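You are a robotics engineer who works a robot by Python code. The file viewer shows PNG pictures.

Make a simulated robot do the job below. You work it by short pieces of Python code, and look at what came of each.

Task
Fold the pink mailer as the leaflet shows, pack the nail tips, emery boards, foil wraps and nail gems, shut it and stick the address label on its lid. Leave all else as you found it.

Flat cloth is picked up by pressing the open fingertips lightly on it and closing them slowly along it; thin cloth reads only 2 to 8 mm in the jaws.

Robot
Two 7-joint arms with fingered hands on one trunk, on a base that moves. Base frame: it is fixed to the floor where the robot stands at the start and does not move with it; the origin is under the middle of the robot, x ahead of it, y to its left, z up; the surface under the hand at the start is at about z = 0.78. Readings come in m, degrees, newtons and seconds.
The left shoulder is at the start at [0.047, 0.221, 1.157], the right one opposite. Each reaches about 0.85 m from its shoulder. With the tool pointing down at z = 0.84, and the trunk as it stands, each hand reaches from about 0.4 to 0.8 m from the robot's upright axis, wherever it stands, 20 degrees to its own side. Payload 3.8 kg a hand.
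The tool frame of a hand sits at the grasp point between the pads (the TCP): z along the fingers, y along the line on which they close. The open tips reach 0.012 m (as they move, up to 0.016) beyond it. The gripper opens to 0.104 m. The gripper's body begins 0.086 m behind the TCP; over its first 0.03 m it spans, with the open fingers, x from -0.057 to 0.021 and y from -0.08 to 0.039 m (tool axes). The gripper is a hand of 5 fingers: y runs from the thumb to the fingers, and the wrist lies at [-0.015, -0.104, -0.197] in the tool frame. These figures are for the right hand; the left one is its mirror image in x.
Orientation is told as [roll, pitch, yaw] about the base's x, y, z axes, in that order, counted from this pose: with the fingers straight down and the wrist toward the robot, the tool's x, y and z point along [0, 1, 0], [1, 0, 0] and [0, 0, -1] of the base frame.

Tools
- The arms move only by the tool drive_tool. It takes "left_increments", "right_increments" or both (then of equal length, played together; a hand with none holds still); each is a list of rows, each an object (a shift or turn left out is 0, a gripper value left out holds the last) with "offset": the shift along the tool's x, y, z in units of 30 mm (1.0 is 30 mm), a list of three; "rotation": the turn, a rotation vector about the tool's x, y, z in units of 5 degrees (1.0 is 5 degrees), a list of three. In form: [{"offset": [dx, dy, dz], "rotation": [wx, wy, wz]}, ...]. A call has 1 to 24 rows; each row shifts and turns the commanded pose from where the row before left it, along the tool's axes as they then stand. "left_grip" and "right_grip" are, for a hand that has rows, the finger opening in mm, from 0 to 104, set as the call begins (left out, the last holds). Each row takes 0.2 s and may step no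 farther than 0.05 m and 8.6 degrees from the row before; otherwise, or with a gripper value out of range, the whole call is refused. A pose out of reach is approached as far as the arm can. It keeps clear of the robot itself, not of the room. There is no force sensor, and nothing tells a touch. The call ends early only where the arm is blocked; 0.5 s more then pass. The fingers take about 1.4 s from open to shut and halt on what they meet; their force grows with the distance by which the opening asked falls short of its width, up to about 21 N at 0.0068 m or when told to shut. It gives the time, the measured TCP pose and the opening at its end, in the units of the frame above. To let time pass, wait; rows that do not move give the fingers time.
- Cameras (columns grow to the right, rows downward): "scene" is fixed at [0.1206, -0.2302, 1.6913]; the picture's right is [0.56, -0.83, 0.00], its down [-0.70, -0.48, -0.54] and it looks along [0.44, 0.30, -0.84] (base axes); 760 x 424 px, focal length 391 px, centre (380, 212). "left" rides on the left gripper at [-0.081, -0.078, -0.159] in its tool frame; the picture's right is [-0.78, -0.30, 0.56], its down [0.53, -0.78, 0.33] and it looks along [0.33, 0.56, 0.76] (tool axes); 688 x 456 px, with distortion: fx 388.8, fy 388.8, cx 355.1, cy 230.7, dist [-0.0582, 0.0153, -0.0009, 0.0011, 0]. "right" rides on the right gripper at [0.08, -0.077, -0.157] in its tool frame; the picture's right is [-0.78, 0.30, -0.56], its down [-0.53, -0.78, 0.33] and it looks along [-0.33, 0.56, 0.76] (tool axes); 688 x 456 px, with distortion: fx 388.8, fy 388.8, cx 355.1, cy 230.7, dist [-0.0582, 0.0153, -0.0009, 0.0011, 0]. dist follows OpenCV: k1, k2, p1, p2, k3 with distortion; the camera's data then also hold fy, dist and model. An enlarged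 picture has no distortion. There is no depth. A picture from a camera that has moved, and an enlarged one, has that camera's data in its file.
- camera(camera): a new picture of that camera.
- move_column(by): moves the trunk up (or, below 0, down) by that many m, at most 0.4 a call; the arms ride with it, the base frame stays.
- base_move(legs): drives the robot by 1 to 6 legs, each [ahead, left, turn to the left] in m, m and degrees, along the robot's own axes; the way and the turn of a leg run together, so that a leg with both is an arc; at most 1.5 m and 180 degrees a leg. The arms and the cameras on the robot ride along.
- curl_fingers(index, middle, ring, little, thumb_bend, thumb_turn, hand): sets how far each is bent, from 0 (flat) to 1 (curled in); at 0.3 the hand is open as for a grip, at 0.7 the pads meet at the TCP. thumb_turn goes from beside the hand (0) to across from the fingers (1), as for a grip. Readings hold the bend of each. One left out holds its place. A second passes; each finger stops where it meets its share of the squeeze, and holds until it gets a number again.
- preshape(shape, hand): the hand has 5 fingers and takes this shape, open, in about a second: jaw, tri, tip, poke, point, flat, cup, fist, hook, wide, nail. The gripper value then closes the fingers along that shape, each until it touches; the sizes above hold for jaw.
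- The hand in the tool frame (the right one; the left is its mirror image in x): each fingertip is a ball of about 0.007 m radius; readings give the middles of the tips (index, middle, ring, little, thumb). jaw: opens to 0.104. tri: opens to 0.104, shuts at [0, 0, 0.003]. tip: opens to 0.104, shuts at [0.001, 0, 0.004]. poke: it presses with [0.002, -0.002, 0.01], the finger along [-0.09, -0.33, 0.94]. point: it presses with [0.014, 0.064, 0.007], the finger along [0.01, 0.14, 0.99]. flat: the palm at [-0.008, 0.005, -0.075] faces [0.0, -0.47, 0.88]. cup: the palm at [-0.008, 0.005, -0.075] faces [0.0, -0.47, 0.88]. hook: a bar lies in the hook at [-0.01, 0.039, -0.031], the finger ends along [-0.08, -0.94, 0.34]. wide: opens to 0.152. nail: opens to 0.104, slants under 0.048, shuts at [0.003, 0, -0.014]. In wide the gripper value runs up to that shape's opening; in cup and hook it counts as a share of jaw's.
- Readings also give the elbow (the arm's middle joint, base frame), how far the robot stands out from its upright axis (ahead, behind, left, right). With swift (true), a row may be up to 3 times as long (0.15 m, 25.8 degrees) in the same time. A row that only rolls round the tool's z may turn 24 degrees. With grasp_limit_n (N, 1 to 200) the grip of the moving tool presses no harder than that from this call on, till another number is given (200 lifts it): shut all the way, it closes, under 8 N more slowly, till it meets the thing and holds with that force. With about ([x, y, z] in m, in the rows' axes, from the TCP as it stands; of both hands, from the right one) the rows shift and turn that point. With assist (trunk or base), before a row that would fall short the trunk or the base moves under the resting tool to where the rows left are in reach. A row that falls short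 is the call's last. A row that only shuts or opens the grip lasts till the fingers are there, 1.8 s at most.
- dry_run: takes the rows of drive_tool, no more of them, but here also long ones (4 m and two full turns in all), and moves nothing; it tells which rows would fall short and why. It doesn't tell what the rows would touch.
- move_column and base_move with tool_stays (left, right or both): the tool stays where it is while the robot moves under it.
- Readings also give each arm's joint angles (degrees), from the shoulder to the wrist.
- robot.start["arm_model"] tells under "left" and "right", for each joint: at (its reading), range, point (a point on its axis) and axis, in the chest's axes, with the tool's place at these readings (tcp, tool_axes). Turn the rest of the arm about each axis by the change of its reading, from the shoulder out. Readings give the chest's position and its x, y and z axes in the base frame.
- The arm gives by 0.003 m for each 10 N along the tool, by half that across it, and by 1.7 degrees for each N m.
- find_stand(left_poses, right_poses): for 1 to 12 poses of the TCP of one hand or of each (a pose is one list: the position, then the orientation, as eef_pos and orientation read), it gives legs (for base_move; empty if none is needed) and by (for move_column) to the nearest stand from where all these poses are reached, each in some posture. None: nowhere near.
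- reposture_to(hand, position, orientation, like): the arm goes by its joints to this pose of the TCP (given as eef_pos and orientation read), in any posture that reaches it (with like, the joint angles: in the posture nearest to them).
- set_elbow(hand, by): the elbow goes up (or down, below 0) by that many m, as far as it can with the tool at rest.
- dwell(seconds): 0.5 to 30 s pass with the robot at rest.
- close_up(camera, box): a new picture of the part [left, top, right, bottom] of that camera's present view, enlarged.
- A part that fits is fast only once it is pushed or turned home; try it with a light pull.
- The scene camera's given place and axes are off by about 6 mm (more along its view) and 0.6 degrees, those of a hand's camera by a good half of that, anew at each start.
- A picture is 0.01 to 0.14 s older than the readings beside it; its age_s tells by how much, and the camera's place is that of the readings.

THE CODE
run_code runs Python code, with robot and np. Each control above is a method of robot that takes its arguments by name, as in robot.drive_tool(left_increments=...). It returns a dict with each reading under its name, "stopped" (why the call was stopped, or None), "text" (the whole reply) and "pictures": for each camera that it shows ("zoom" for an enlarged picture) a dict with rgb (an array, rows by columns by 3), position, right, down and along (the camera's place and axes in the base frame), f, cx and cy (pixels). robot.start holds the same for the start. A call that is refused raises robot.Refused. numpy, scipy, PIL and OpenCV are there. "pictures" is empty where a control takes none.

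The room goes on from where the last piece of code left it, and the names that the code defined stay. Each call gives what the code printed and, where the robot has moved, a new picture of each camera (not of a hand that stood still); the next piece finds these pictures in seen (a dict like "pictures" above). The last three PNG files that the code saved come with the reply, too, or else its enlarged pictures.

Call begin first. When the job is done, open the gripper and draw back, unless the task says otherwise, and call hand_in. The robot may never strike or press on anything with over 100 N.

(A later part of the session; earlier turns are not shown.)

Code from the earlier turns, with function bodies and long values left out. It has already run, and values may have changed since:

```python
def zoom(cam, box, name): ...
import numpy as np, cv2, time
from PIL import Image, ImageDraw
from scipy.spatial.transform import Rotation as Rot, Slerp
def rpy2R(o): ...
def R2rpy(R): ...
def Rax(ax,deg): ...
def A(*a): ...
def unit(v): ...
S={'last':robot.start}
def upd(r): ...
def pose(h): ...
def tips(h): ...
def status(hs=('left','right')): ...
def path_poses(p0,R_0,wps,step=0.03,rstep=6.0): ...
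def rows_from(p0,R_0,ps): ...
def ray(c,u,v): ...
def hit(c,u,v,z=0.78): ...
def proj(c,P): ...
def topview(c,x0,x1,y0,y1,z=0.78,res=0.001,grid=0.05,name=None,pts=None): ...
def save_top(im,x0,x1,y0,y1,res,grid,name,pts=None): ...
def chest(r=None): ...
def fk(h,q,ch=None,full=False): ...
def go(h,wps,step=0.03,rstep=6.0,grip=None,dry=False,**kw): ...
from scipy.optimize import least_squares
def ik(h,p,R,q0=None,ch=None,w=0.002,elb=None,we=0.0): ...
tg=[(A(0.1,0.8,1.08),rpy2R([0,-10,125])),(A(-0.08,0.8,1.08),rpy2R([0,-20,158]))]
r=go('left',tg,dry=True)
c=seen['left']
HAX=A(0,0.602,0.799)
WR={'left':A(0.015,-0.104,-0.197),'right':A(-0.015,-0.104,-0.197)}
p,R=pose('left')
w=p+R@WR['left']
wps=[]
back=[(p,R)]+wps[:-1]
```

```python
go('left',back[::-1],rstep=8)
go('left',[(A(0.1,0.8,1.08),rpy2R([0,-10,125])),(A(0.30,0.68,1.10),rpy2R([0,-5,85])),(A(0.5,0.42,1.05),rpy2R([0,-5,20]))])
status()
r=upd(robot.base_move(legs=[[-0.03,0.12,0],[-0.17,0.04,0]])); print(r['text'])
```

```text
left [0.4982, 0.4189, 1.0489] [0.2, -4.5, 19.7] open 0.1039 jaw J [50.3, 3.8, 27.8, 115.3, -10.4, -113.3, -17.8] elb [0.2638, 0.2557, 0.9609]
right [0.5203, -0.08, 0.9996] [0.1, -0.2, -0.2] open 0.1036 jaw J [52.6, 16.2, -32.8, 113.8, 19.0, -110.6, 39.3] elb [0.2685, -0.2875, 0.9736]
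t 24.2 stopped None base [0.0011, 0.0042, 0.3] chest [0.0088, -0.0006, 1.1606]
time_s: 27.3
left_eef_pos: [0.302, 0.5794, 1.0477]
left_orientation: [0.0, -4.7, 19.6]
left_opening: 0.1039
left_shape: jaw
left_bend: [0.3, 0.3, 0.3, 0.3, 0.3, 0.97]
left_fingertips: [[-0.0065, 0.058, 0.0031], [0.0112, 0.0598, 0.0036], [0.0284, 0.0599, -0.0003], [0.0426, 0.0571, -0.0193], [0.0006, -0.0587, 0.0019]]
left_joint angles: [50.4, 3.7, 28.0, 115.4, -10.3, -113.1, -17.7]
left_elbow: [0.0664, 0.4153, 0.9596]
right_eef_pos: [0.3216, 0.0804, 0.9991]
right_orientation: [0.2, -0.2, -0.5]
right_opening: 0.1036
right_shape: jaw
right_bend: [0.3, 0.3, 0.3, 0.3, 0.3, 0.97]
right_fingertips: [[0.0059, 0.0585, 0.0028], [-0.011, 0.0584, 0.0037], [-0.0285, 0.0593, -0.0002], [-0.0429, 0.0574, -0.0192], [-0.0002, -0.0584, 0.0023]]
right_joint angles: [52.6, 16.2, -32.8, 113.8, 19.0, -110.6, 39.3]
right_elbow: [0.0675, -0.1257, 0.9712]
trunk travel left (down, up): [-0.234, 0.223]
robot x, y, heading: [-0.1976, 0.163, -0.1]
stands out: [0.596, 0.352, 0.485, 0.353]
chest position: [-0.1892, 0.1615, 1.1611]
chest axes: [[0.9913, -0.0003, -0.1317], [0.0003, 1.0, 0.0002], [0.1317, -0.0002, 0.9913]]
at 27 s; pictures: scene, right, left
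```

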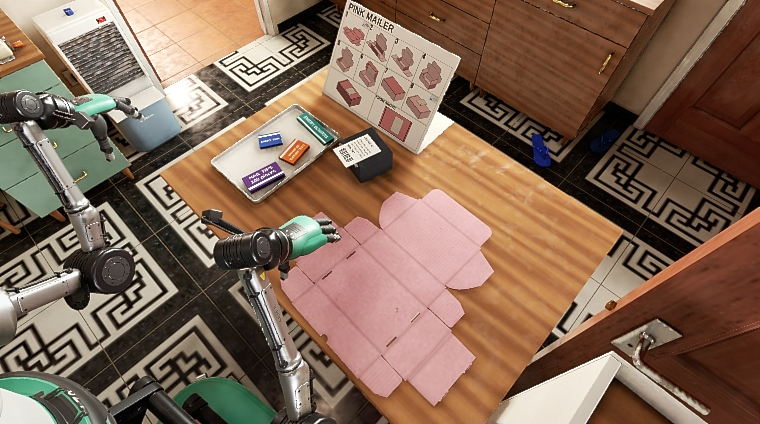

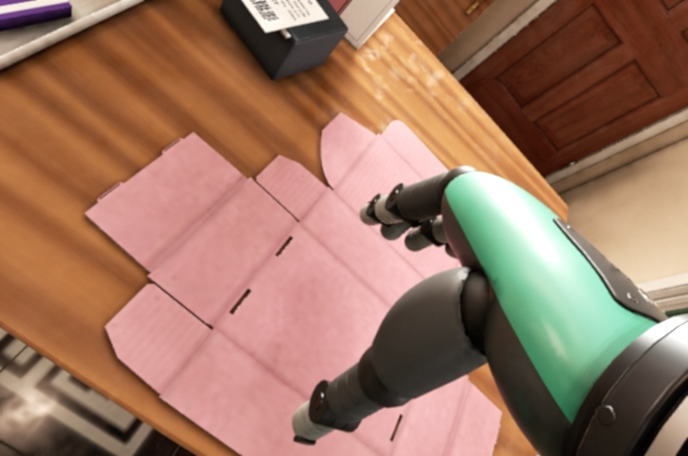

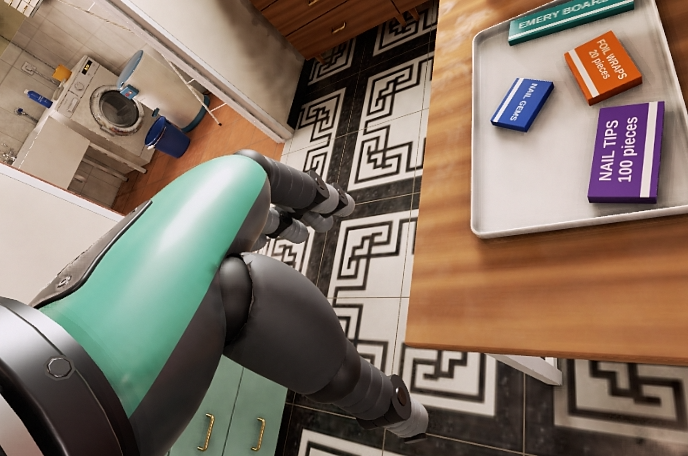

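```python
r=upd(robot.move_column(by=0.15)); status(); print(r['trunk travel left (down, up)'], r['chest axes'], r['stands out'])
tg=(A(0.18,0.02,1.25),rpy2R([0,-25,-45]))
p,R=pose('right');q=None
for pp,RR in path_poses(p,R,[tg],0.08,15):
    q,e,er,pts=ik('right',pp,RR,q); print(pp,q.round(0),round(e,4),round(er,1),pts[3],pts[5])
go('right',tg,dry=True)
```

```text
left [0.301, 0.5793, 1.1967] [0.0, -4.6, 19.7] open 0.1039 jaw J [43.0, 9.1, 23.2, 108.7, -4.6, -109.1, -10.1] elb [0.0273, 0.4398, 1.1178]
right [0.3201, 0.0814, 1.1475] [0.1, -0.1, -0.5] open 0.1036 jaw J [45.1, 10.1, -28.5, 106.3, 12.7, -107.4, 32.0] elb [0.0329, -0.0972, 1.1195]
t 29.7 stopped None base [-0.1975, 0.163, -0.1] chest [-0.2232, 0.1615, 1.3122]
[-0.384, 0.073] [[0.9999, -0.0003, -0.0163], [0.0003, 1.0, 0.0], [0.0163, 0.0, 0.9999]] [0.596, 0.352, 0.486, 0.322]
[0.2851 0.066  1.1731] [  52.   22.  -41.  117.   16. -114.   53.] 0.0 0.0 [ 0.0468 -0.1493  1.1534] [0.1607 0.082  1.3584]
[0.25   0.0507 1.1987] [  85.   38.  -74.  125.   42. -114.   90.] 0.0 0.0 [ 0.0635 -0.217   1.2927] [0.1136 0.0994 1.3691]
[0.215  0.0354 1.2244] [ 114.   36.  -98.  129.   61. -114.  116.] 0.0 0.0 [ 0.0502 -0.2093  1.4074] [0.0745 0.1178 1.3776]
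[0.18 0.02 1.25] [ 134.   29. -111.  132.   78. -114.  134.] 0.0 0.0 [ 0.0195 -0.1762  1.4889] [0.0436 0.1353 1.3846]
every row is in reach
right fingertips at the last pose, as now bent (base frame): [[0.223, -0.013, 1.273], [0.212, -0.026, 1.273], [0.198, -0.037, 1.276], [0.181, -0.041, 1.293], [0.143, 0.058, 1.225]]
at 30 s; pictures: scene, right, left
```

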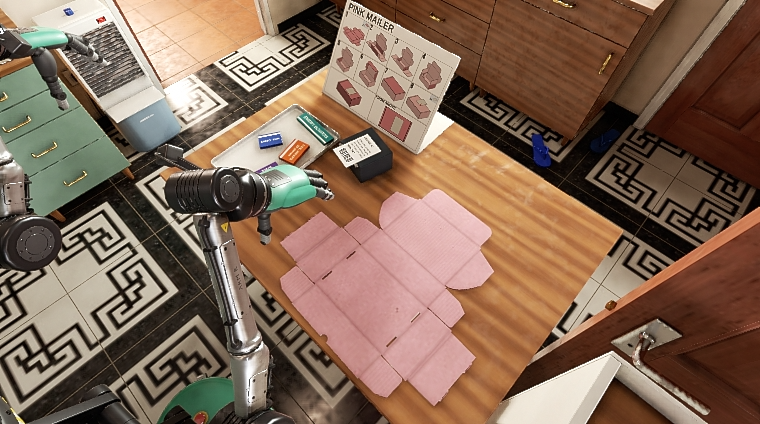

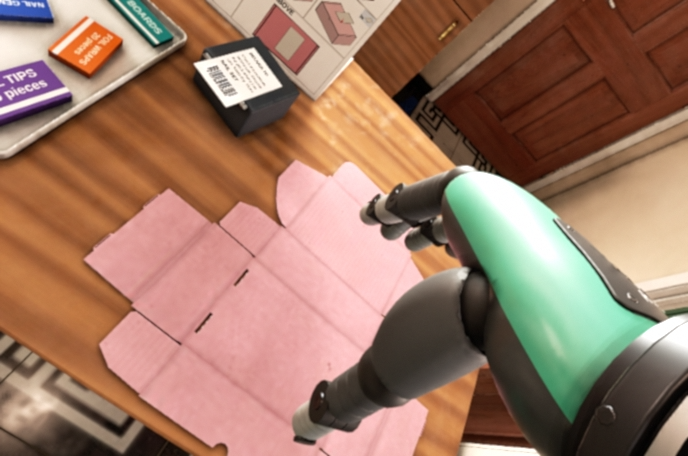

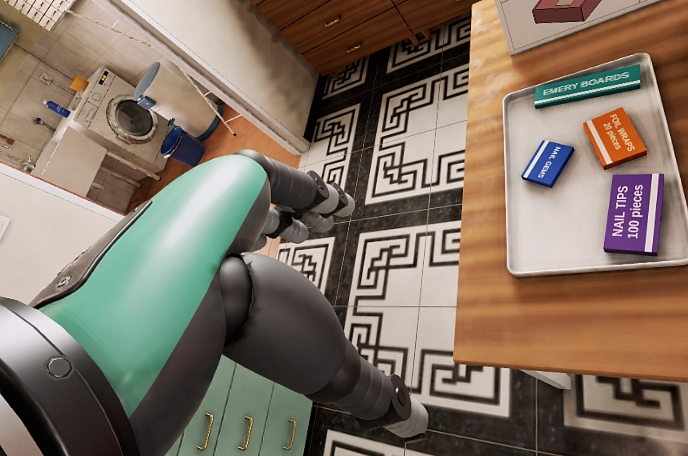

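```python
def zraw(cam,box):
    return robot.close_up(camera=cam, box=[float(b) for b in box])['pictures']['zoom']
def mosaic(cam,box,k=4):
    """sharp picture of box of camera's view as one virtual camera"""
    W,H=(760,424) if cam=='scene' else (688,456)
    tw,th=W/k,H/k
    nx=int(np.ceil((box[2]-box[0])/(tw-4))); ny=int(np.ceil((box[3]-box[1])/(th-4)))
    tiles=[]
    for i in range(nx):
        for j in range(ny):
            l=min(box[0]+i*(tw-4),W-tw); t=min(box[1]+j*(th-4),H-th)
            tiles.append(zraw(cam,[round(l),round(t),round(l+tw),round(t+th)]))
    return tiles
def plane_view(tiles,O,ex,ey,u0,u1,v0,v1,res=0.0005):
    # picture up = ex, picture left = ey
    us=np.arange(u1,u0,-res)-res/2; vs=np.arange(v1,v0,-res)-res/2
    U,V=np.meshgrid(us,vs,indexing='ij')
    P=A(O)+U.ravel()[:,None]*A(ex)+V.ravel()[:,None]*A(ey)
    out=np.zeros(U.shape+(3,),np.uint8); best=np.full(U.shape,-1e9)
    for c in tiles:
        uv=proj(c,P).astype(np.float32); a=uv[:,0].reshape(U.shape)-0.5; b=uv[:,1].reshape(U.shape)-0.5
        h,w=c['rgb'].shape[:2]
        m=np.minimum(np.minimum(a,w-1-a),np.minimum(b,h-1-b))
        im=cv2.remap(np.ascontiguousarray(c['rgb']),a,b,cv2.INTER_LINEAR)
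        sel=(m>best)&(m>=0); out[sel]=im[sel]; best=np.where(sel,m,best)
    return out
T0=mosaic('scene',[270,180,505,412],4)
print(len(T0),{k:v for k,v in T0[0].items() if k!='rgb'})
im=plane_view(T0,[0,0,0.782],[1,0,0],[0,1,0],0.18,0.80,-0.36,0.30,0.0006)
save_top(im,0.18,0.80,-0.36,0.30,0.0006,0.05,'a.png')
```

```text
6 {'position': array([ 0.1206, -0.2302,  1.6913]), 'right': array([ 0.5649, -0.8252,  0.    ]), 'down': array([-0.6964, -0.4767, -0.5365]), 'along': array([ 0.4427,  0.3031, -0.8439]), 'f': 1563.0, 'cx': 440.0, 'cy': 128.0, 'age_s': 0.056}
at 30 s; pictures: a.png
```

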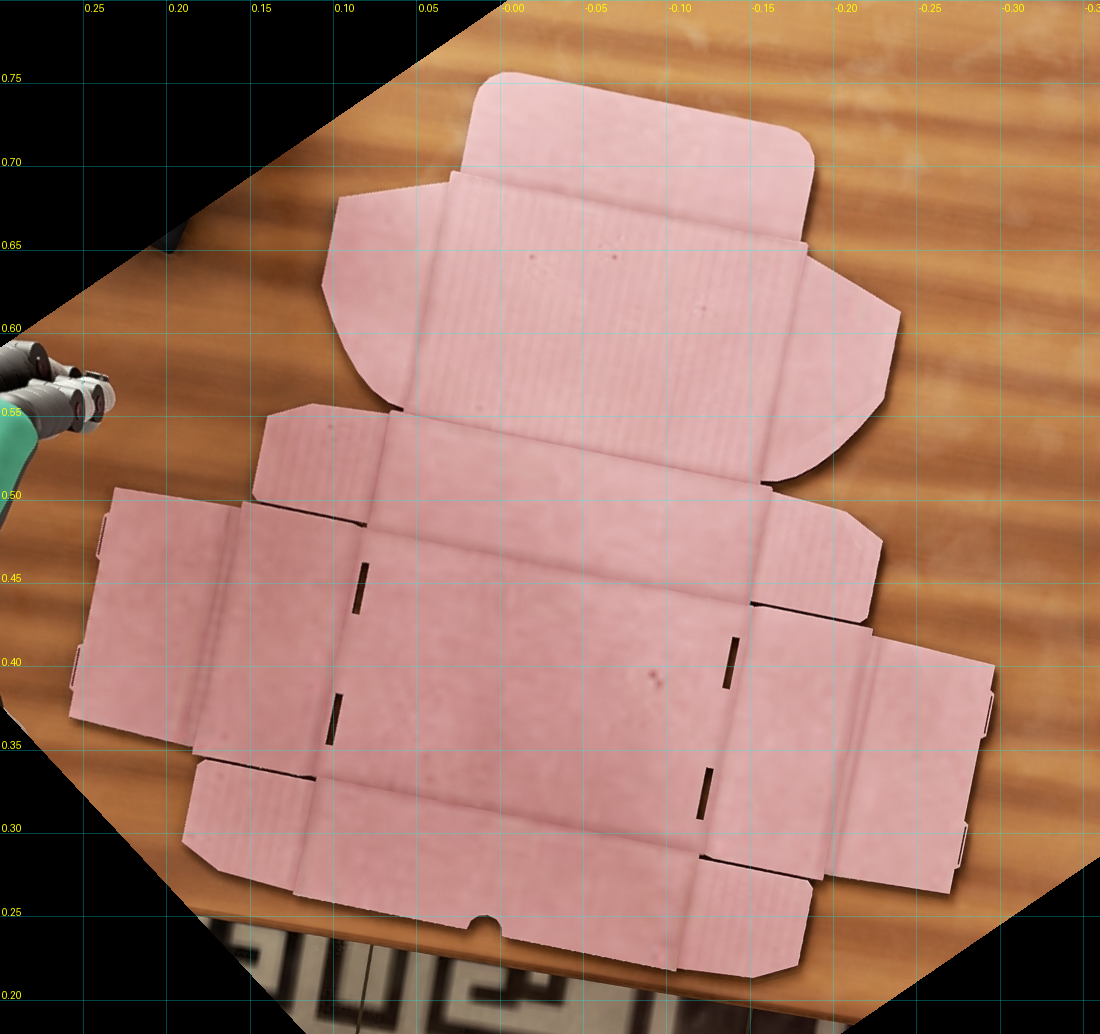

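```python
th=np.radians(-11.5); O=A(0.3855,-0.020,0.782); eu=A(np.cos(th),np.sin(th),0); ev=A(-np.sin(th),np.cos(th),0)
im=plane_view(T0,O,eu,ev,-0.17,0.38,-0.29,0.29,0.0005)
save_top(im,-0.17,0.38,-0.29,0.29,0.0005,0.05,'a.png')
im=plane_view(T0,O,eu,ev,-0.10,0.10,-0.29,-0.09,0.0002)
save_top(im,-0.10,0.10,-0.29,-0.09,0.0002,0.01,'b.png')
zoom('scene',[425,345,485,405],'c.png');
```

```text
at 30 s; pictures: a.png, b.png, c.png
```

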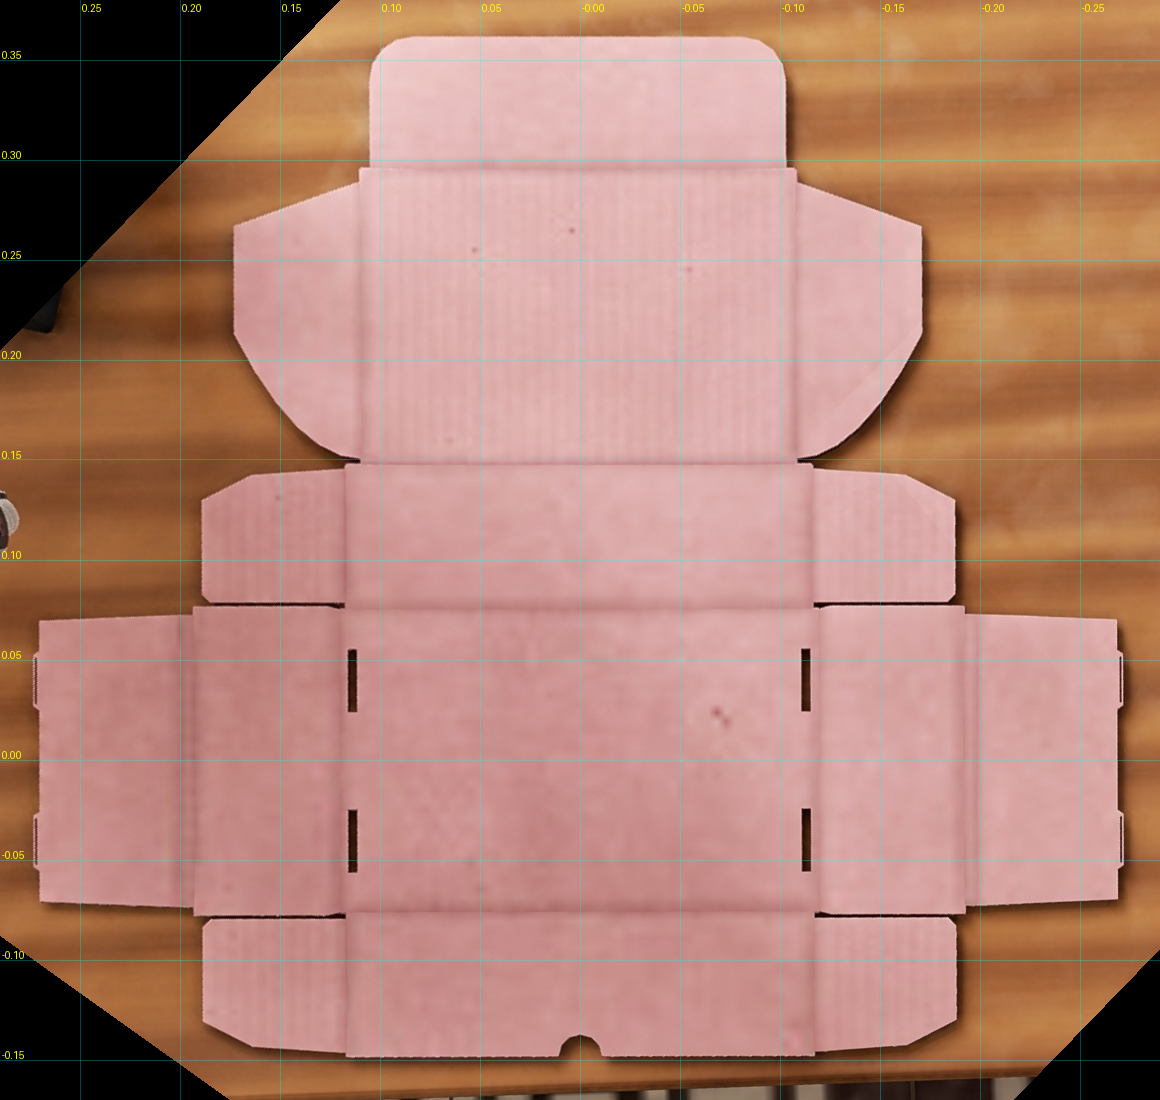

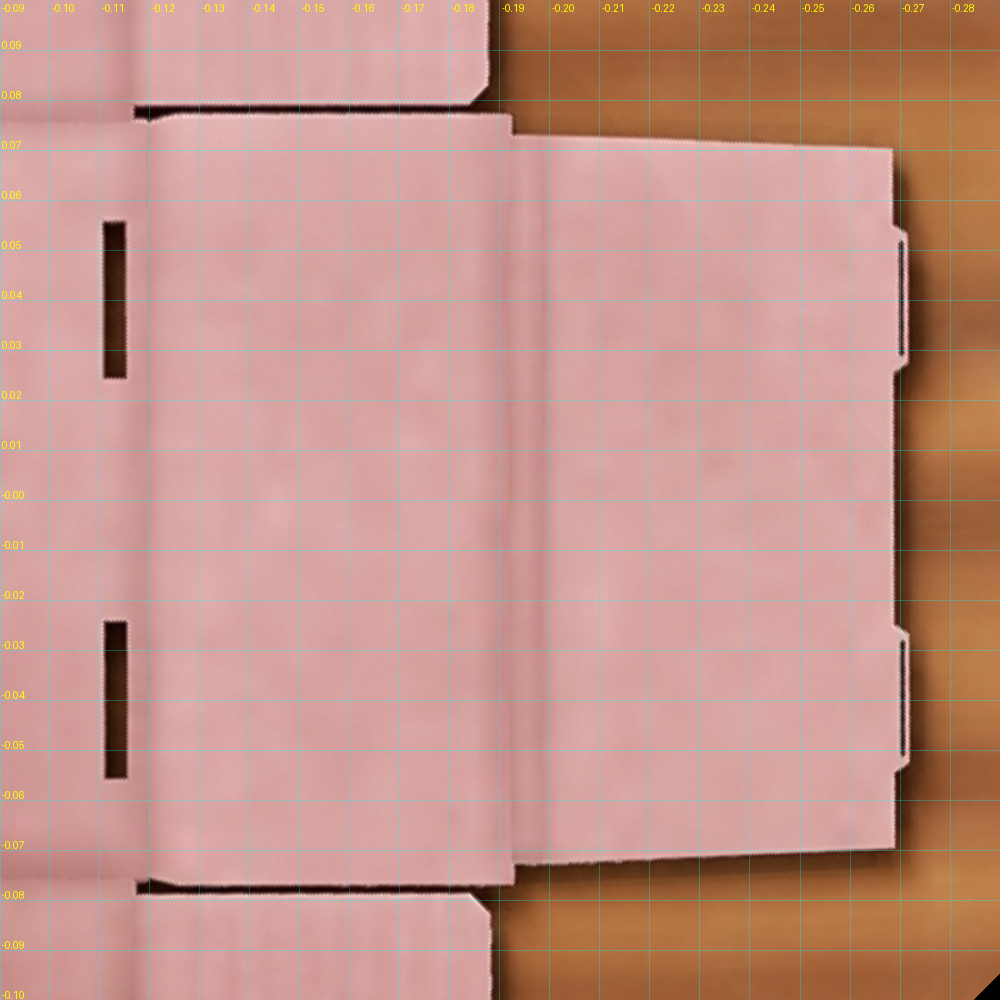

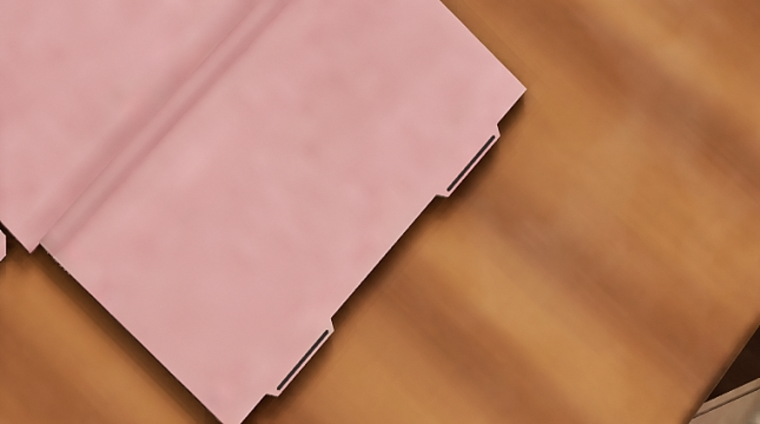

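```python
def base_to(x,y,hd):
    bx,by,bh=S['last']['robot x, y, heading']
    c,s=np.cos(np.radians(bh)),np.sin(np.radians(bh))
    dx,dy=x-bx,y-by
    legs=[[float(c*dx+s*dy),float(-s*dx+c*dy),0.0]]
    if abs(hd-bh)>1: legs.append([0,0,float(hd-bh)])
    r=upd(robot.base_move(legs=legs)); print(r['robot x, y, heading'],r['stopped']); return r
base_to(-0.13,0.11,-11.5); status()
t=time.time(); zraw('left',[100,100,300,250]); print(time.time()-t)
```

```text
[-0.1327, 0.107, -11.4] None
left [0.4386, 0.4193, 1.1988] [0.0, -4.6, 8.3] open 0.1039 jaw J [43.1, 9.1, 23.2, 108.7, -4.6, -109.2, -10.1] elb [0.1444, 0.3373, 1.1202]
right [0.3612, -0.0736, 1.1498] [0.1, -0.1, -11.8] open 0.1036 jaw J [45.2, 10.1, -28.5, 106.3, 12.8, -107.5, 32.0] elb [0.0484, -0.1906, 1.1242]
t 32.3 stopped None base [-0.1327, 0.107, -11.4] chest [-0.1573, 0.1133, 1.3133]
1.6411921977996826
at 32 s; pictures: scene, right, left, 044_zoom.png
```

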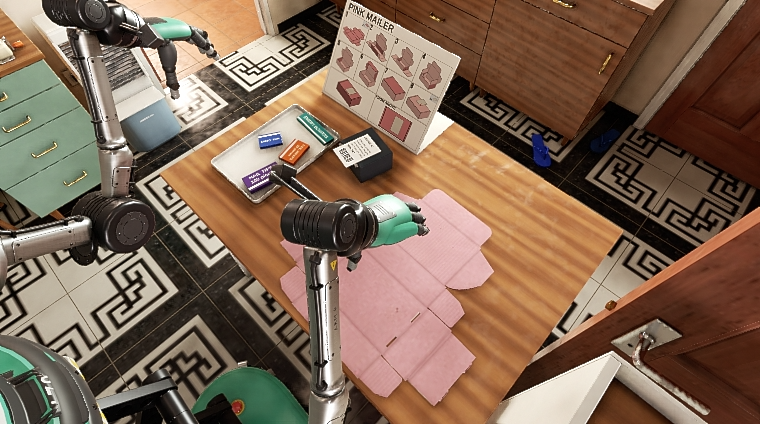

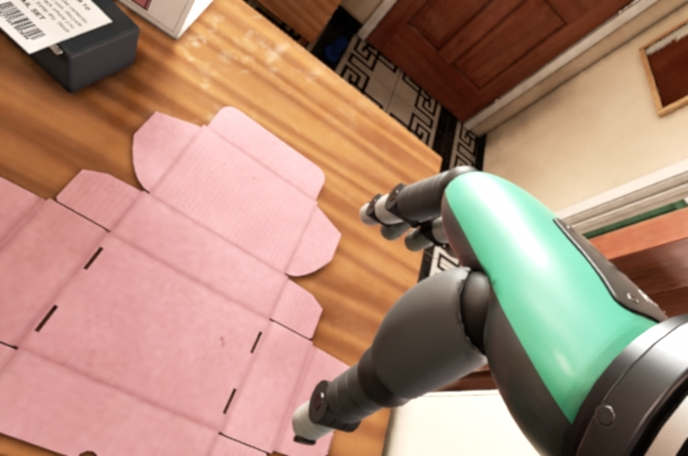

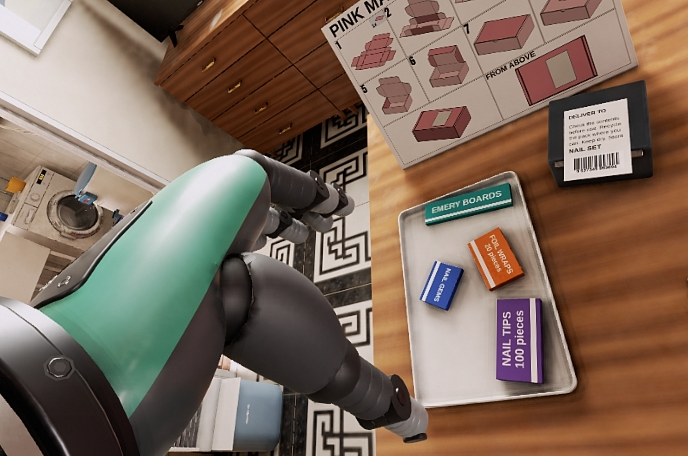

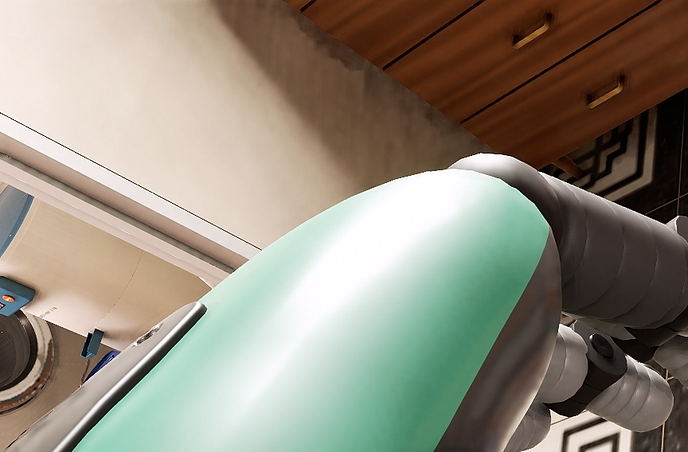

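```python
def simpath(h,wps,step=0.05,rstep=10,verbose=True,q=None,start=None):
    p,R=start or pose(h)
    if isinstance(wps,tuple): wps=[wps]
    worst=0; ymin=9; out=[]
    for pp,RR in path_poses(p,R,wps,step,rstep):
        q,e,er,pts=ik(h,pp,RR,q); worst=max(worst,e*1000,er); ymin=min(ymin,pts[3][1],pts[5][1]); out.append((q,pts))
    if verbose: print(h,'worst',round(worst,2),'ymin',round(ymin,3),'q',q.round(0),'elb',pts[3],'wrist',pts[5])
    return worst,ymin,q
views=[]
def grab(h):
    r=robot.camera(camera=h); c=dict(r['pictures'][h]); c['cam']=h
    if h!='scene': c['pose']=pose(h)
    return c
views.append(grab('right'))
P_r=[(A(0.40,-0.08,1.02),rpy2R([0,0,0])),(A(0.45,-0.12,1.0),rpy2R([0,0,25])),(A(0.42,-0.02,0.97),rpy2R([0,-15,45])),(A(0.33,-0.08,0.98),rpy2R([0,-25,10])),(A(0.40,-0.02,1.05),rpy2R([-20,-5,-10])),(A(0.5,-0.08,1.0),rpy2R([15,5,-5]))]
q=None; st=None
for w in P_r:
    _,_,q=simpath('right',w,q=q,start=st); st=w
```

```text
right worst 0.0 ymin -0.201 q [ 36.  14. -30.  94.  17. -82.  21.] elb [ 0.0098 -0.201   1.0925] wrist [ 0.2956 -0.095   1.2173]
right worst 0.0 ymin -0.213 q [ 46.  14. -27.  71.  40. -71. -16.] elb [ 0.0418 -0.2133  1.1279] wrist [ 0.3618 -0.1778  1.1973]
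right worst 0.0 ymin -0.21 q [ 34.  13. -27.  78.  54. -60. -38.] elb [ 0.0026 -0.1956  1.085 ] wrist [ 0.3233 -0.1381  1.1335]
right worst 0.0 ymin -0.201 q [ -2.   9. -13. 117.  14. -50.  -6.] elb [-0.1577 -0.1507  1.0221] wrist [ 0.1574 -0.1257  1.1147]
right worst 0.0 ymin -0.114 q [ 30. -17. -26.  88. -36. -89.  14.] elb [ 0.0113 -0.044   1.0858] wrist [0.2905 0.0535 1.2307]
right worst 0.0 ymin -0.138 q [ 51. -12.   5.  53.   2. -71.   2.] elb [ 0.0827 -0.1001  1.1512] wrist [ 0.4069 -0.1377  1.1951]
at 32 s; pictures: none, as the robot has not moved
```

```python
for w in P_r:
    r=go('right',w); print(r['right_elbow'],r['right_joint angles'],r['right_eef_pos'],r['right_orientation'])
    if r['stopped'] or r['right_elbow'][1]<-0.27: break
    upd(robot.dwell(seconds=0.5)); views.append(grab('right'))
def sheet(ims,name,cols=3,scale=0.6):
    ims=[cv2.resize(i,None,fx=scale,fy=scale,interpolation=cv2.INTER_AREA) for i in ims]
    h=max(i.shape[0] for i in ims); w=max(i.shape[1] for i in ims)
    rows=(len(ims)+cols-1)//cols; out=np.zeros((rows*h,cols*w,3),np.uint8)
    for k,i in enumerate(ims): out[(k//cols)*h:(k//cols)*h+i.shape[0],(k%cols)*w:(k%cols)*w+i.shape[1]]=i
    Image.fromarray(out).save(name)
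sheet([v['rgb'] for v in views],'a.png')
```

```text
[0.0108, -0.2115, 1.1001] [37.2, 15.8, -33.1, 94.0, 18.9, -81.7, 23.4] [0.399, -0.0785, 1.0183] [0.1, 0.2, -0.3]
[0.0416, -0.2211, 1.1315] [46.9, 16.7, -30.6, 70.5, 43.1, -69.2, -15.0] [0.4513, -0.1213, 1.001] [-0.1, -0.4, 25.2]
[0.0039, -0.2043, 1.0904] [34.9, 15.0, -30.7, 78.9, 56.5, -57.8, -35.2] [0.4174, -0.0181, 0.9694] [0.2, -14.9, 45.0]
[-0.152, -0.1898, 1.0314] [0.2, 16.8, -17.7, 116.3, 13.0, -47.6, 3.9] [0.333, -0.0832, 0.979] [-0.1, -25.2, 10.0]
[0.0444, -0.1225, 1.1048] [41.3, -1.6, -43.2, 88.0, -14.7, -96.9, 29.5] [0.3987, -0.0193, 1.0515] [-20.3, -4.9, -10.1]
[0.0795, -0.175, 1.1615] [54.5, 6.0, -30.4, 53.9, 32.5, -66.0, 19.2] [0.4997, -0.0795, 1.0013] [15.2, 4.8, -5.0]
at 47 s; pictures: scene, right, a.png
```

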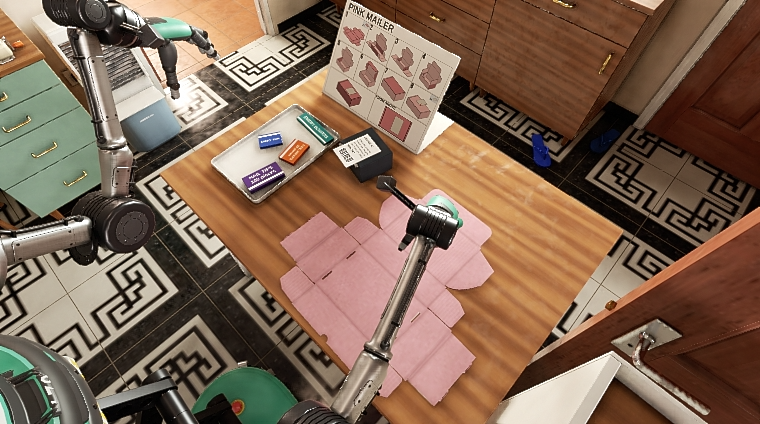

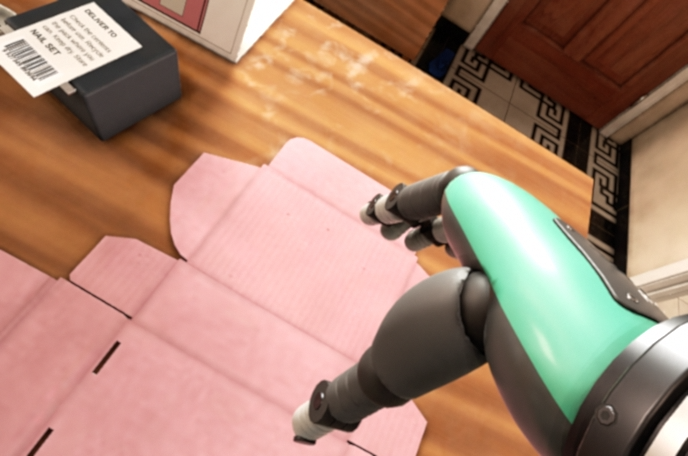

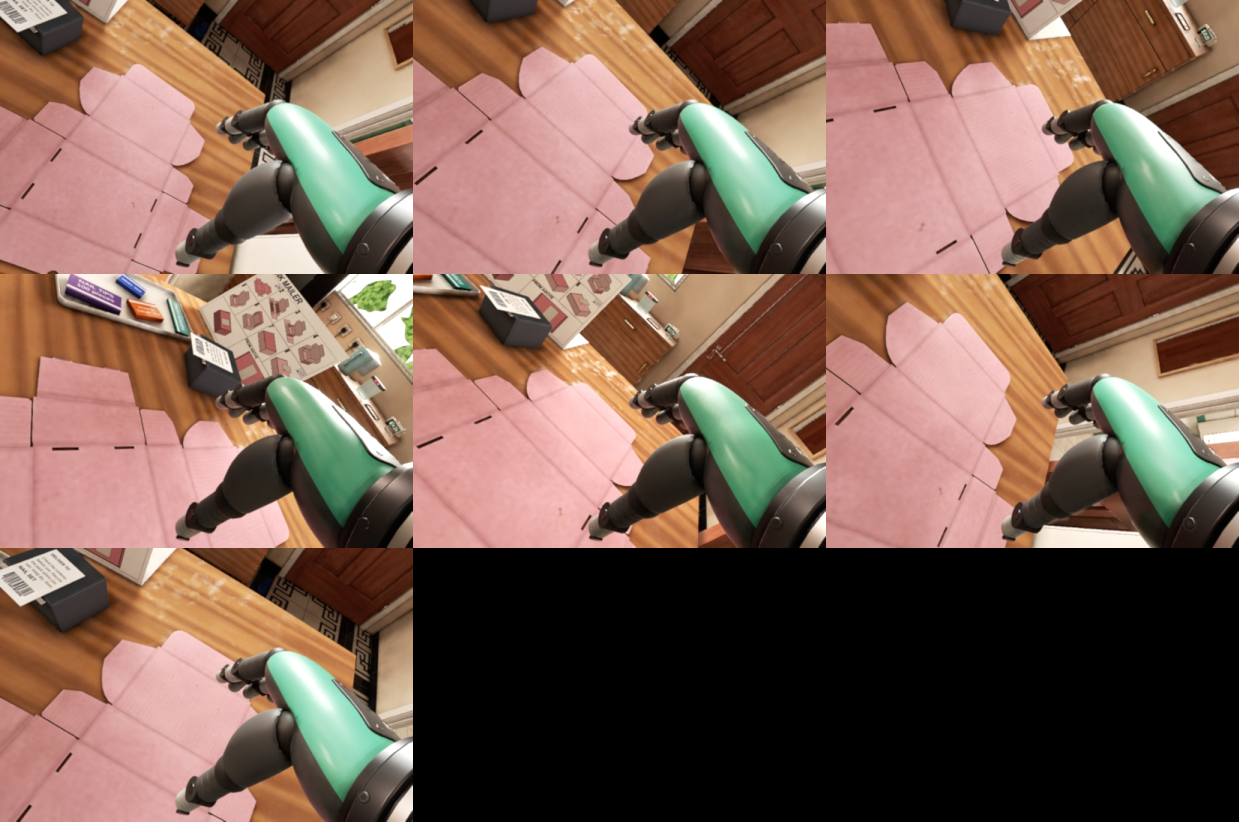

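```python
PARK_R=(A(0.36,-0.24,1.0),rpy2R([0,-10,0]))
simpath('right',PARK_R)
go('right',PARK_R); status(['right'])
P_l=[(A(0.42,0.2,1.10),rpy2R([0,0,-10])),(A(0.42,0.13,1.0),rpy2R([0,0,-25])),(A(0.47,0.13,0.97),rpy2R([0,-10,-60])),(A(0.36,0.12,0.95),rpy2R([0,-30,-35])),(A(0.42,0.12,1.03),rpy2R([20,-5,-10])),(A(0.5,0.15,1.0),rpy2R([-15,5,-25]))]
q=None; st=None
for w in P_l:
    _,_,q=simpath('left',w,q=q,start=st); st=w
```

```text
right worst 0.0 ymin -0.306 q [ 21.  39. -19. 103.  34. -61.  14.] elb [-0.0943 -0.3058  1.1038] wrist [ 0.223  -0.255   1.1762]
right [0.3615, -0.2411, 0.9991] [0.0, -9.9, 0.4] open 0.1037 jaw J [21.5, 40.1, -20.3, 102.6, 34.9, -60.2, 14.2] elb [-0.0931, -0.3081, 1.1058]
t 48.6 stopped None base [-0.1327, 0.107, -11.4] chest [-0.1577, 0.1131, 1.3107]
left worst 0.0 ymin 0.233 q [  30.   -7.    3.  110.   -8. -102.   -4.] elb [0.081  0.2541 1.0714] wrist [0.3198 0.2328 1.2972]
left worst 0.0 ymin 0.188 q [ 22.  -9.  -2. 100.  -1. -85. -11.] elb [0.0434 0.2515 1.0514] wrist [0.3317 0.1876 1.1972]
left worst 0.0 ymin 0.207 q [ 31.  -0.   6.  78.  34. -79. -52.] elb [0.095  0.2897 1.0734] wrist [0.4144 0.2561 1.1461]
left worst 0.0 ymin 0.241 q [-10. -17.   5. 115.  29. -49. -49.] elb [-0.1133  0.2446  1.0298] wrist [0.2138 0.2406 1.0686]
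left worst 0.0 ymin 0.088 q [ 19. -22. -10. 100. -42. -80.  -3.] elb [0.0128 0.1859 1.0657] wrist [0.292  0.0883 1.2106]
left worst 0.0 ymin 0.128 q [ 44. -12.  22.  70.   2. -85. -21.] elb [0.128  0.2296 1.1198] wrist [0.4482 0.2464 1.195 ]
at 49 s; pictures: scene, right
```

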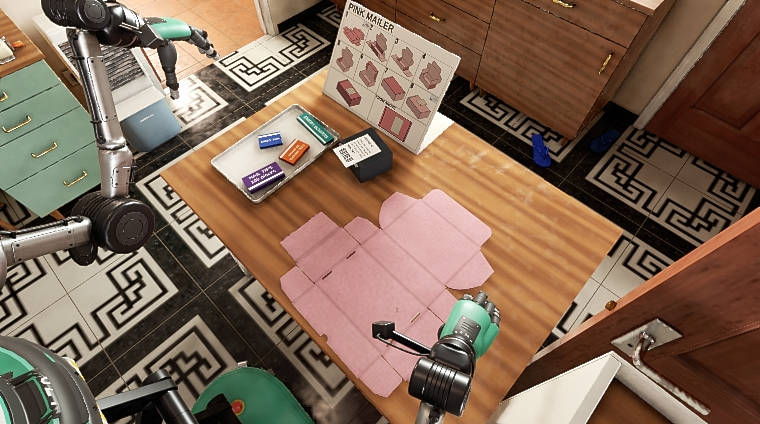

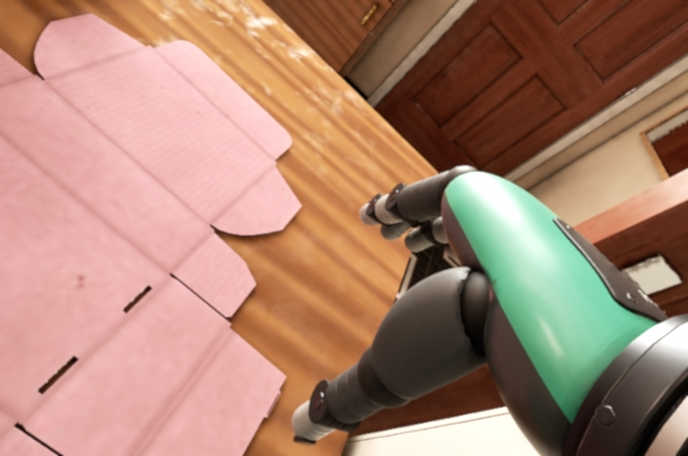

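```python
n0=len(views)
for w in P_l:
    r=go('left',w); print(r['left_elbow'],r['left_joint angles'],r['left_eef_pos'],r['left_orientation'])
    if r['stopped']: break
    upd(robot.dwell(seconds=0.5)); views.append(grab('left'))
sheet([v['rgb'] for v in views[n0:]],'a.png')
```

```text
[0.1001, 0.3411, 1.0779] [30.8, 11.8, -9.1, 109.8, 9.7, -101.0, 13.5] [0.4214, 0.198, 1.1] [0.1, 0.2, -9.8]
[0.0753, 0.3484, 1.0628] [24.8, 12.7, -17.3, 101.0, 16.0, -82.7, 7.3] [0.42, 0.1353, 1.0017] [0.0, -0.2, -25.1]
[0.1096, 0.3661, 1.0888] [32.5, 16.9, -14.8, 77.5, 52.1, -67.7, -40.4] [0.4701, 0.1276, 0.9694] [0.1, -10.0, -60.3]
[-0.082, 0.3802, 1.0246] [-8.7, 12.1, -10.5, 114.9, 23.4, -37.0, -14.1] [0.3583, 0.1216, 0.9506] [0.3, -29.9, -35.0]
[0.0979, 0.3206, 1.0769] [32.2, 9.5, -34.6, 99.2, -12.6, -94.0, 24.7] [0.4215, 0.1192, 1.0293] [19.8, -4.7, -9.9]
[0.1441, 0.3387, 1.1125] [42.1, 13.2, -12.8, 70.3, 34.8, -77.4, 0.4] [0.5008, 0.148, 0.9991] [-14.8, 4.9, -25.1]
at 64 s; pictures: scene, left, a.png
```

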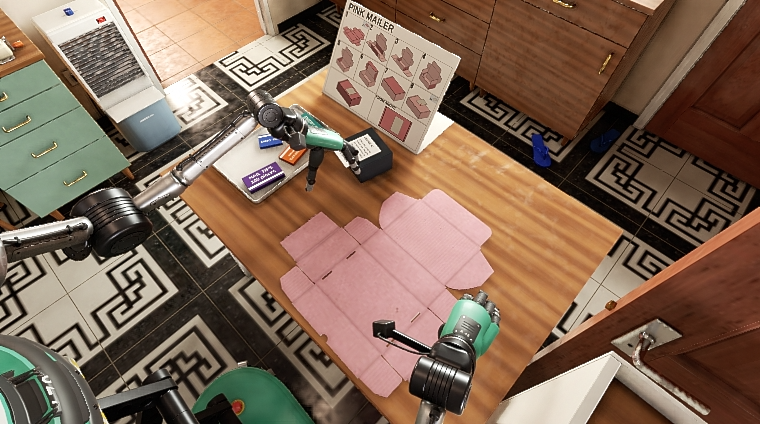

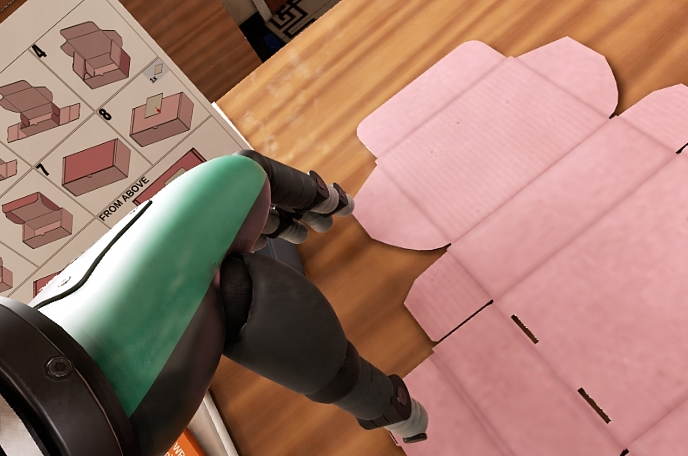

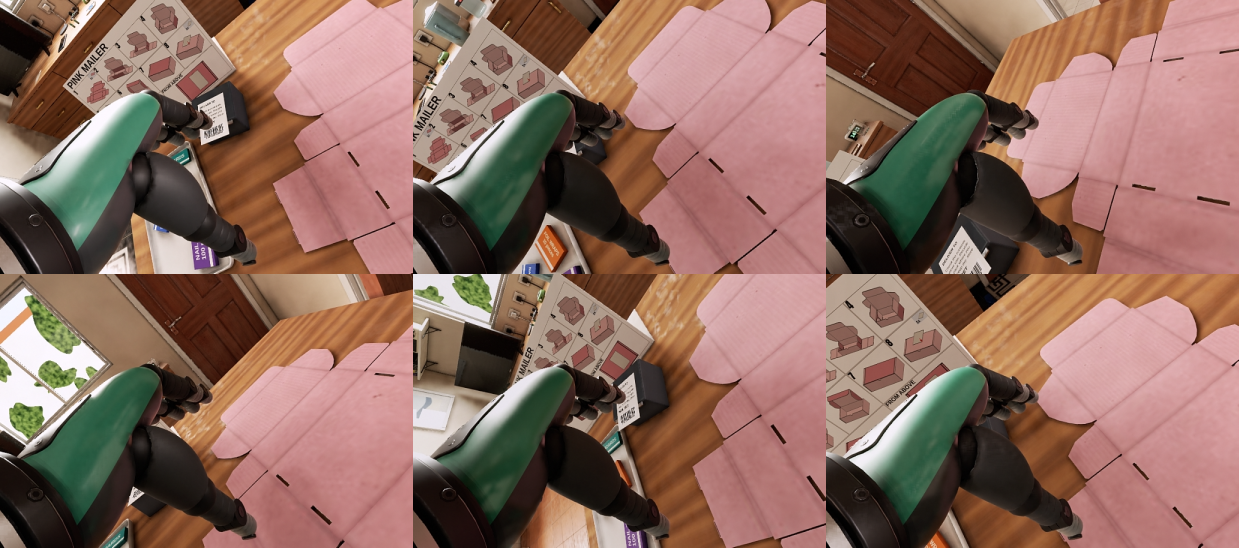

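```python
def mk_panels():
    P={}
    P['base']=dict(par=None,pts=[(-.076,-.12),(-.076,.12),(.076,.12),(.076,-.12)])
    P['front']=dict(par='base',h=((-.076,0),(0,1)),pts=[(-.076,.117),(-.148,.117),(-.148,.0105),(-.1405,.0075),(-.1375,0),(-.1405,-.0075),(-.148,-.0105),(-.148,-.117),(-.076,-.117)],free=[1,6])
    P['back']=dict(par='base',h=((.076,0),(0,-1)),pts=[(.076,.117),(.148,.117),(.148,-.117),(.076,-.117)],free=[])
    P['lid']=dict(par='back',h=((.148,0),(0,-1)),pts=[(.148,.109),(.296,.109),(.296,-.109),(.148,-.109)],free=[])
    P['tuck']=dict(par='lid',h=((.296,0),(0,-1)),pts=[(.296,.104),(.340,.104),(.35,.1025),(.358,.095),(.362,.082),(.362,-.082),(.358,-.095),(.35,-.1025),(.34,-.104),(.296,-.104)],free=[0,4,8])
    for s,n in ((1,'L'),(-1,'R')):
        m=lambda L,t=1:[(t*a,s*b) for a,b in L]
        ear=[(.079,.117),(.079,.184),(.083,.188),(.1305,.188),(.143,.164),(.146,.117)]
        P['fear'+n]=dict(par='front',h=((0,s*.117),(s,0)),pts=m(ear,-1),free=[2,3,4])
        P['bear'+n]=dict(par='back',h=((0,s*.117),(s,0)),pts=m(ear),free=[2,3,4])
        P['dust'+n]=dict(par='lid',h=((0,s*.109),(s,0)),pts=m([(.150,.109),(.152,.120),(.158,.131),(.170,.143),(.19,.158),(.2135,.172),(.267,.172),(.289,.109)]),free=[5,6])
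        P['side'+n]=dict(par='base',h=((0,s*.120),(s,0)),pts=m([(-.077,.12),(-.077,.192),(.077,.192),(.077,.12)]),free=[])
        P['spine'+n]=dict(par='side'+n,h=((0,s*.192),(s,0)),pts=m([(-.073,.192),(-.073,.199),(.073,.199),(.073,.192)]),free=[])
        P['inner'+n]=dict(par='spine'+n,h=((0,s*.199),(s,0)),pts=m([(-.073,.199),(-.070,.269),(-.055,.269),(-.053,.272),(-.027,.272),(-.025,.269),(.025,.269),(.027,.272),(.053,.272),(.055,.269),(.070,.269),(.073,.199)]),free=[0,1,5,9,10])
    return P
PAN=mk_panels(); CRE=[k for k in PAN if k!='base']
SLOTS=[[(a*.0245,s*.111),(a*.0555,s*.111),(a*.0555,s*.1155),(a*.0245,s*.1155)] for a in (1,-1) for s in (1,-1)]
def frames(B):
    sc_=B.get('scale',1.0)
    F={'base':(Rax('z',B['yaw']),A(B['x'],B['y'],B['z']))}
    for k in CRE:
        R,t=F[PAN[k]['par']]; (a,b),(c,d)=PAN[k]['h']; pt=A(a,b,0)*sc_
        Ri=Rax((c,d,0),B.get(k,0.0)); F[k]=(R@Ri,t+R@(pt-Ri@pt))
    return F
def ppt(B,k,uv,F=None,w=0.0):
    F=F or frames(B); R,t=F[k]; uv=np.atleast_2d(A(uv))*B.get('scale',1.0)
    return np.c_[uv,np.full(len(uv),w)]@R.T+t
BOX=dict(x=0.3855,y=-0.020,z=0.782,yaw=-11.5,scale=1.0)
CAL={k:np.zeros(6) for k in ('left','right','scene')}
def cc(c,cal=None,extra=None):
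    """camera with calibration applied (offsets in the camera's own axes)"""
    k=(cal or CAL)[c['cam']]
    if extra is not None: k=k+extra
    M=np.stack([A(c['right']),A(c['down']),A(c['along'])],1); u,_,vt=np.linalg.svd(M); M=u@vt
    d=dict(c); d['position']=A(c['position'])+M@k[:3]; M2=M@Rot.from_rotvec(k[3:]).as_matrix()
    d['right'],d['down'],d['along']=M2.T; return d
for c in T0: c['cam']='scene'
HANDMASK={}
poly=[(283,456),(288,400),(330,365),(380,290),(440,262),(395,255),(352,225),(355,195),(400,172),(465,158),(540,185),(688,290),(688,456)]
m=np.zeros((456,688),np.uint8); cv2.fillPoly(m,[np.array(poly)],1); HANDMASK['right']=cv2.dilate(m,np.ones((9,9)))
m=np.zeros((456,688),np.uint8); cv2.fillPoly(m,[np.array([(712-a,b) for a,b in poly]+[(0,456),(0,270)])],1); cv2.fillPoly(m,[np.array([(0,456),(0,270),(200,200),(200,456)])],1); HANDMASK['left']=cv2.dilate(m,np.ones((11,11)))
def edge_samples(step=0.012):
    out=[]
    for k,P in PAN.items():
        pts=A(P['pts']); cen=pts.mean(0)
        for i in P.get('free',[]):
            a,b=pts[i],pts[(i+1)%len(pts)]; L=np.linalg.norm(b-a); n=max(1,int(L/step)); t=(b-a)/L; nn=A(t[1],-t[0])
            if nn@((a+b)/2-cen)<0: nn=-nn
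            for j in range(n): out.append((k,a+(b-a)*(j+.5)/n,t,nn))
    return out
ES=edge_samples()
def es_world(B,idx=None):
    F=frames(B); sc_=B.get('scale',1)
    return np.array([F[e[0]][0][:,:2]@e[1]*sc_+F[e[0]][1] for e in ES])
def measure(c,B,rng):
    k=cc(c); F=frames(B); img=c['rgb'][:,:,2].astype(np.float32); h,w=img.shape; obs=[]
    from scipy.ndimage import map_coordinates, gaussian_filter1d
    for i,(pn,p,t,n) in enumerate(ES):
        q=proj(k,ppt(B,pn,[p,p+t*.002,p+n*.002],F)); tt=unit(q[1]-q[0]); nn=A(tt[1],-tt[0])
        if nn@(q[2]-q[0])<0: nn=-nn
        if not(rng+2<q[0,0]<w-rng-2 and rng+2<q[0,1]<h-rng-2): continue
        if c['cam']!='scene' and c.get('dist') is not None and HANDMASK[c['cam']][int(q[0,1]),int(q[0,0])]: continue
        s=np.arange(-rng,rng+.01,.25)
        pr=np.mean([map_coordinates(img,((q[0]+tt*o)[None]+s[:,None]*nn-0.5).T[::-1],order=1) for o in (-1.5,0,1.5)],0)
        g=-gaussian_filter1d(pr,3,order=1); j=np.argmax(g)
        if g[j]<3.5 or j<2 or j>len(s)-3: continue
        col=c['rgb'][tuple((q[0]+nn*(s[j]-3)).astype(int)[::-1])].astype(float)
        if not(col[0]>col[1]*1.08 and col[2]>0.85*col[1]): continue
        obs.append((i,q[0]+nn*s[j],nn))
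    return obs
def overlay(c,B,name=None,only=None,col=(0,0,255),pts=None,up=1):
    k=cc(c) if 'cam' in c else c; I=Image.fromarray(c['rgb']).convert('RGB')
    if up!=1: I=I.resize((int(I.width*up),int(I.height*up)),Image.BICUBIC)
    d=ImageDraw.Draw(I); F=frames(B) if B else None
    for n,P in (PAN.items() if B else []):
        if only and n not in only: continue
        pp=A(P['pts']); pp=np.vstack([pp,pp[:1]]); pp=np.vstack([np.linspace(a,b,6) for a,b in zip(pp[:-1],pp[1:])])
        W=ppt(B,n,pp,F)
        if ((W-k['position'])@k['along']).min()<0.03: continue
        d.line([tuple(x*up) for x in proj(k,W)],fill=col,width=1)
    if B:
        for s in SLOTS: d.line([tuple(x*up) for x in proj(k,ppt(B,'base',s+s[:1],F))],fill=(0,255,0))
    if pts is not None:
        for x in proj(k,pts)*up: d.ellipse([x[0]-3,x[1]-3,x[0]+3,x[1]+3],outline=(255,255,0))
    if name: I.save(name)
    return np.array(I)
allv=views+T0
fitk=['x','y','z','yaw','scale']+[k for k in CRE if not k.startswith('spine')]
for it,rng in enumerate((8,5,3,2.5)):
    OB=[measure(c,BOX,rng*(2.5 if c['cam']=='scene' else 1)) for c in allv]
    OB=[(np.array([o[0] for o in ob]),np.array([o[1] for o in ob]),np.array([o[2] for o in ob])) if ob else None for ob in OB]
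    nv=len(views)
    def unpack(x):
        B=dict(zip(fitk,x[:len(fitk)])); y=x[len(fitk):]
        return B,{'left':y[:6],'right':y[6:12],'scene':y[12:18]},y[18:].reshape(nv,6)
    def res(x):
        B,cal,ex=unpack(x); W=es_world(B); r=[]
        for i,(c,ob) in enumerate(zip(allv,OB)):
            if ob is None: continue
            q=proj(cc(c,cal,ex[i] if i<nv else None),W[ob[0]])
            e=((q-ob[1])*ob[2]).sum(1)/(1.0 if c['cam']=='scene' else 0.5)
            r.append(np.sign(e)*np.sqrt(2*(np.sqrt(1+e*e)-1)))
        for k in cal: r.append(cal[k]/A(*[.004]*3,*[.007]*3))
        r.append((ex/A(*[.0006]*3,*[.0025]*3)).ravel())
        r.append(A([B[k] for k in fitk[5:]])/8)
        return np.concatenate(r)
    x0=np.concatenate([[BOX.get(k,0) for k in fitk],CAL['left'],CAL['right'],CAL['scene'],np.zeros(nv*6)]) if it==0 else s.x
    s=least_squares(res,x0,x_scale='jac',max_nfev=8)
    BOX,CAL,EX=unpack(s.x); print(it,s.cost,len(s.fun))
print({k:round(v,4) for k,v in BOX.items()}); print(CAL); print(EX.std(0))
sheet([overlay(views[i],BOX) for i in (1,3,9,10)],'a.png',2,1.0)
```

```text
0 146.0383759695738 663
1 53.938501154134386 816
2 45.99033185483824 828
3 45.36802141924153 833
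{'x': np.float64(0.3857), 'y': np.float64(-0.0295), 'z': np.float64(0.7844), 'yaw': np.float64(-11.2464), 'scale': np.float64(1.0024), 'front': np.float64(-0.3161), 'back': np.float64(-1.0385), 'lid': np.float64(1.2946), 'tuck': np.float64(-0.9421), 'fearL': np.float64(-0.3496), 'bearL': np.float64(-0.4686), 'dustL': np.float64(-0.5954), 'sideL': np.float64(-0.6091), 'innerL': np.float64(0.39), 'fearR': np.float64(1.122), 'bearR': np.float64(-0.2079), 'dustR': np.float64(-0.2526), 'sideR': np.float64(-0.9315), 'innerR': np.float64(1.2261)}
{'left': array([-0.0018,  0.0027,  0.002 ,  0.0034,  0.0022,  0.0021]), 'right': array([-0.0005, -0.0015, -0.0087,  0.0051, -0.002 , -0.0007]), 'scene': array([ 0.0048, -0.0008, -0.0048, -0.0042,  0.003 , -0.0034])}
[0.0002 0.0002 0.0004 0.0008 0.0008 0.0008]
at 64 s; pictures: a.png
```

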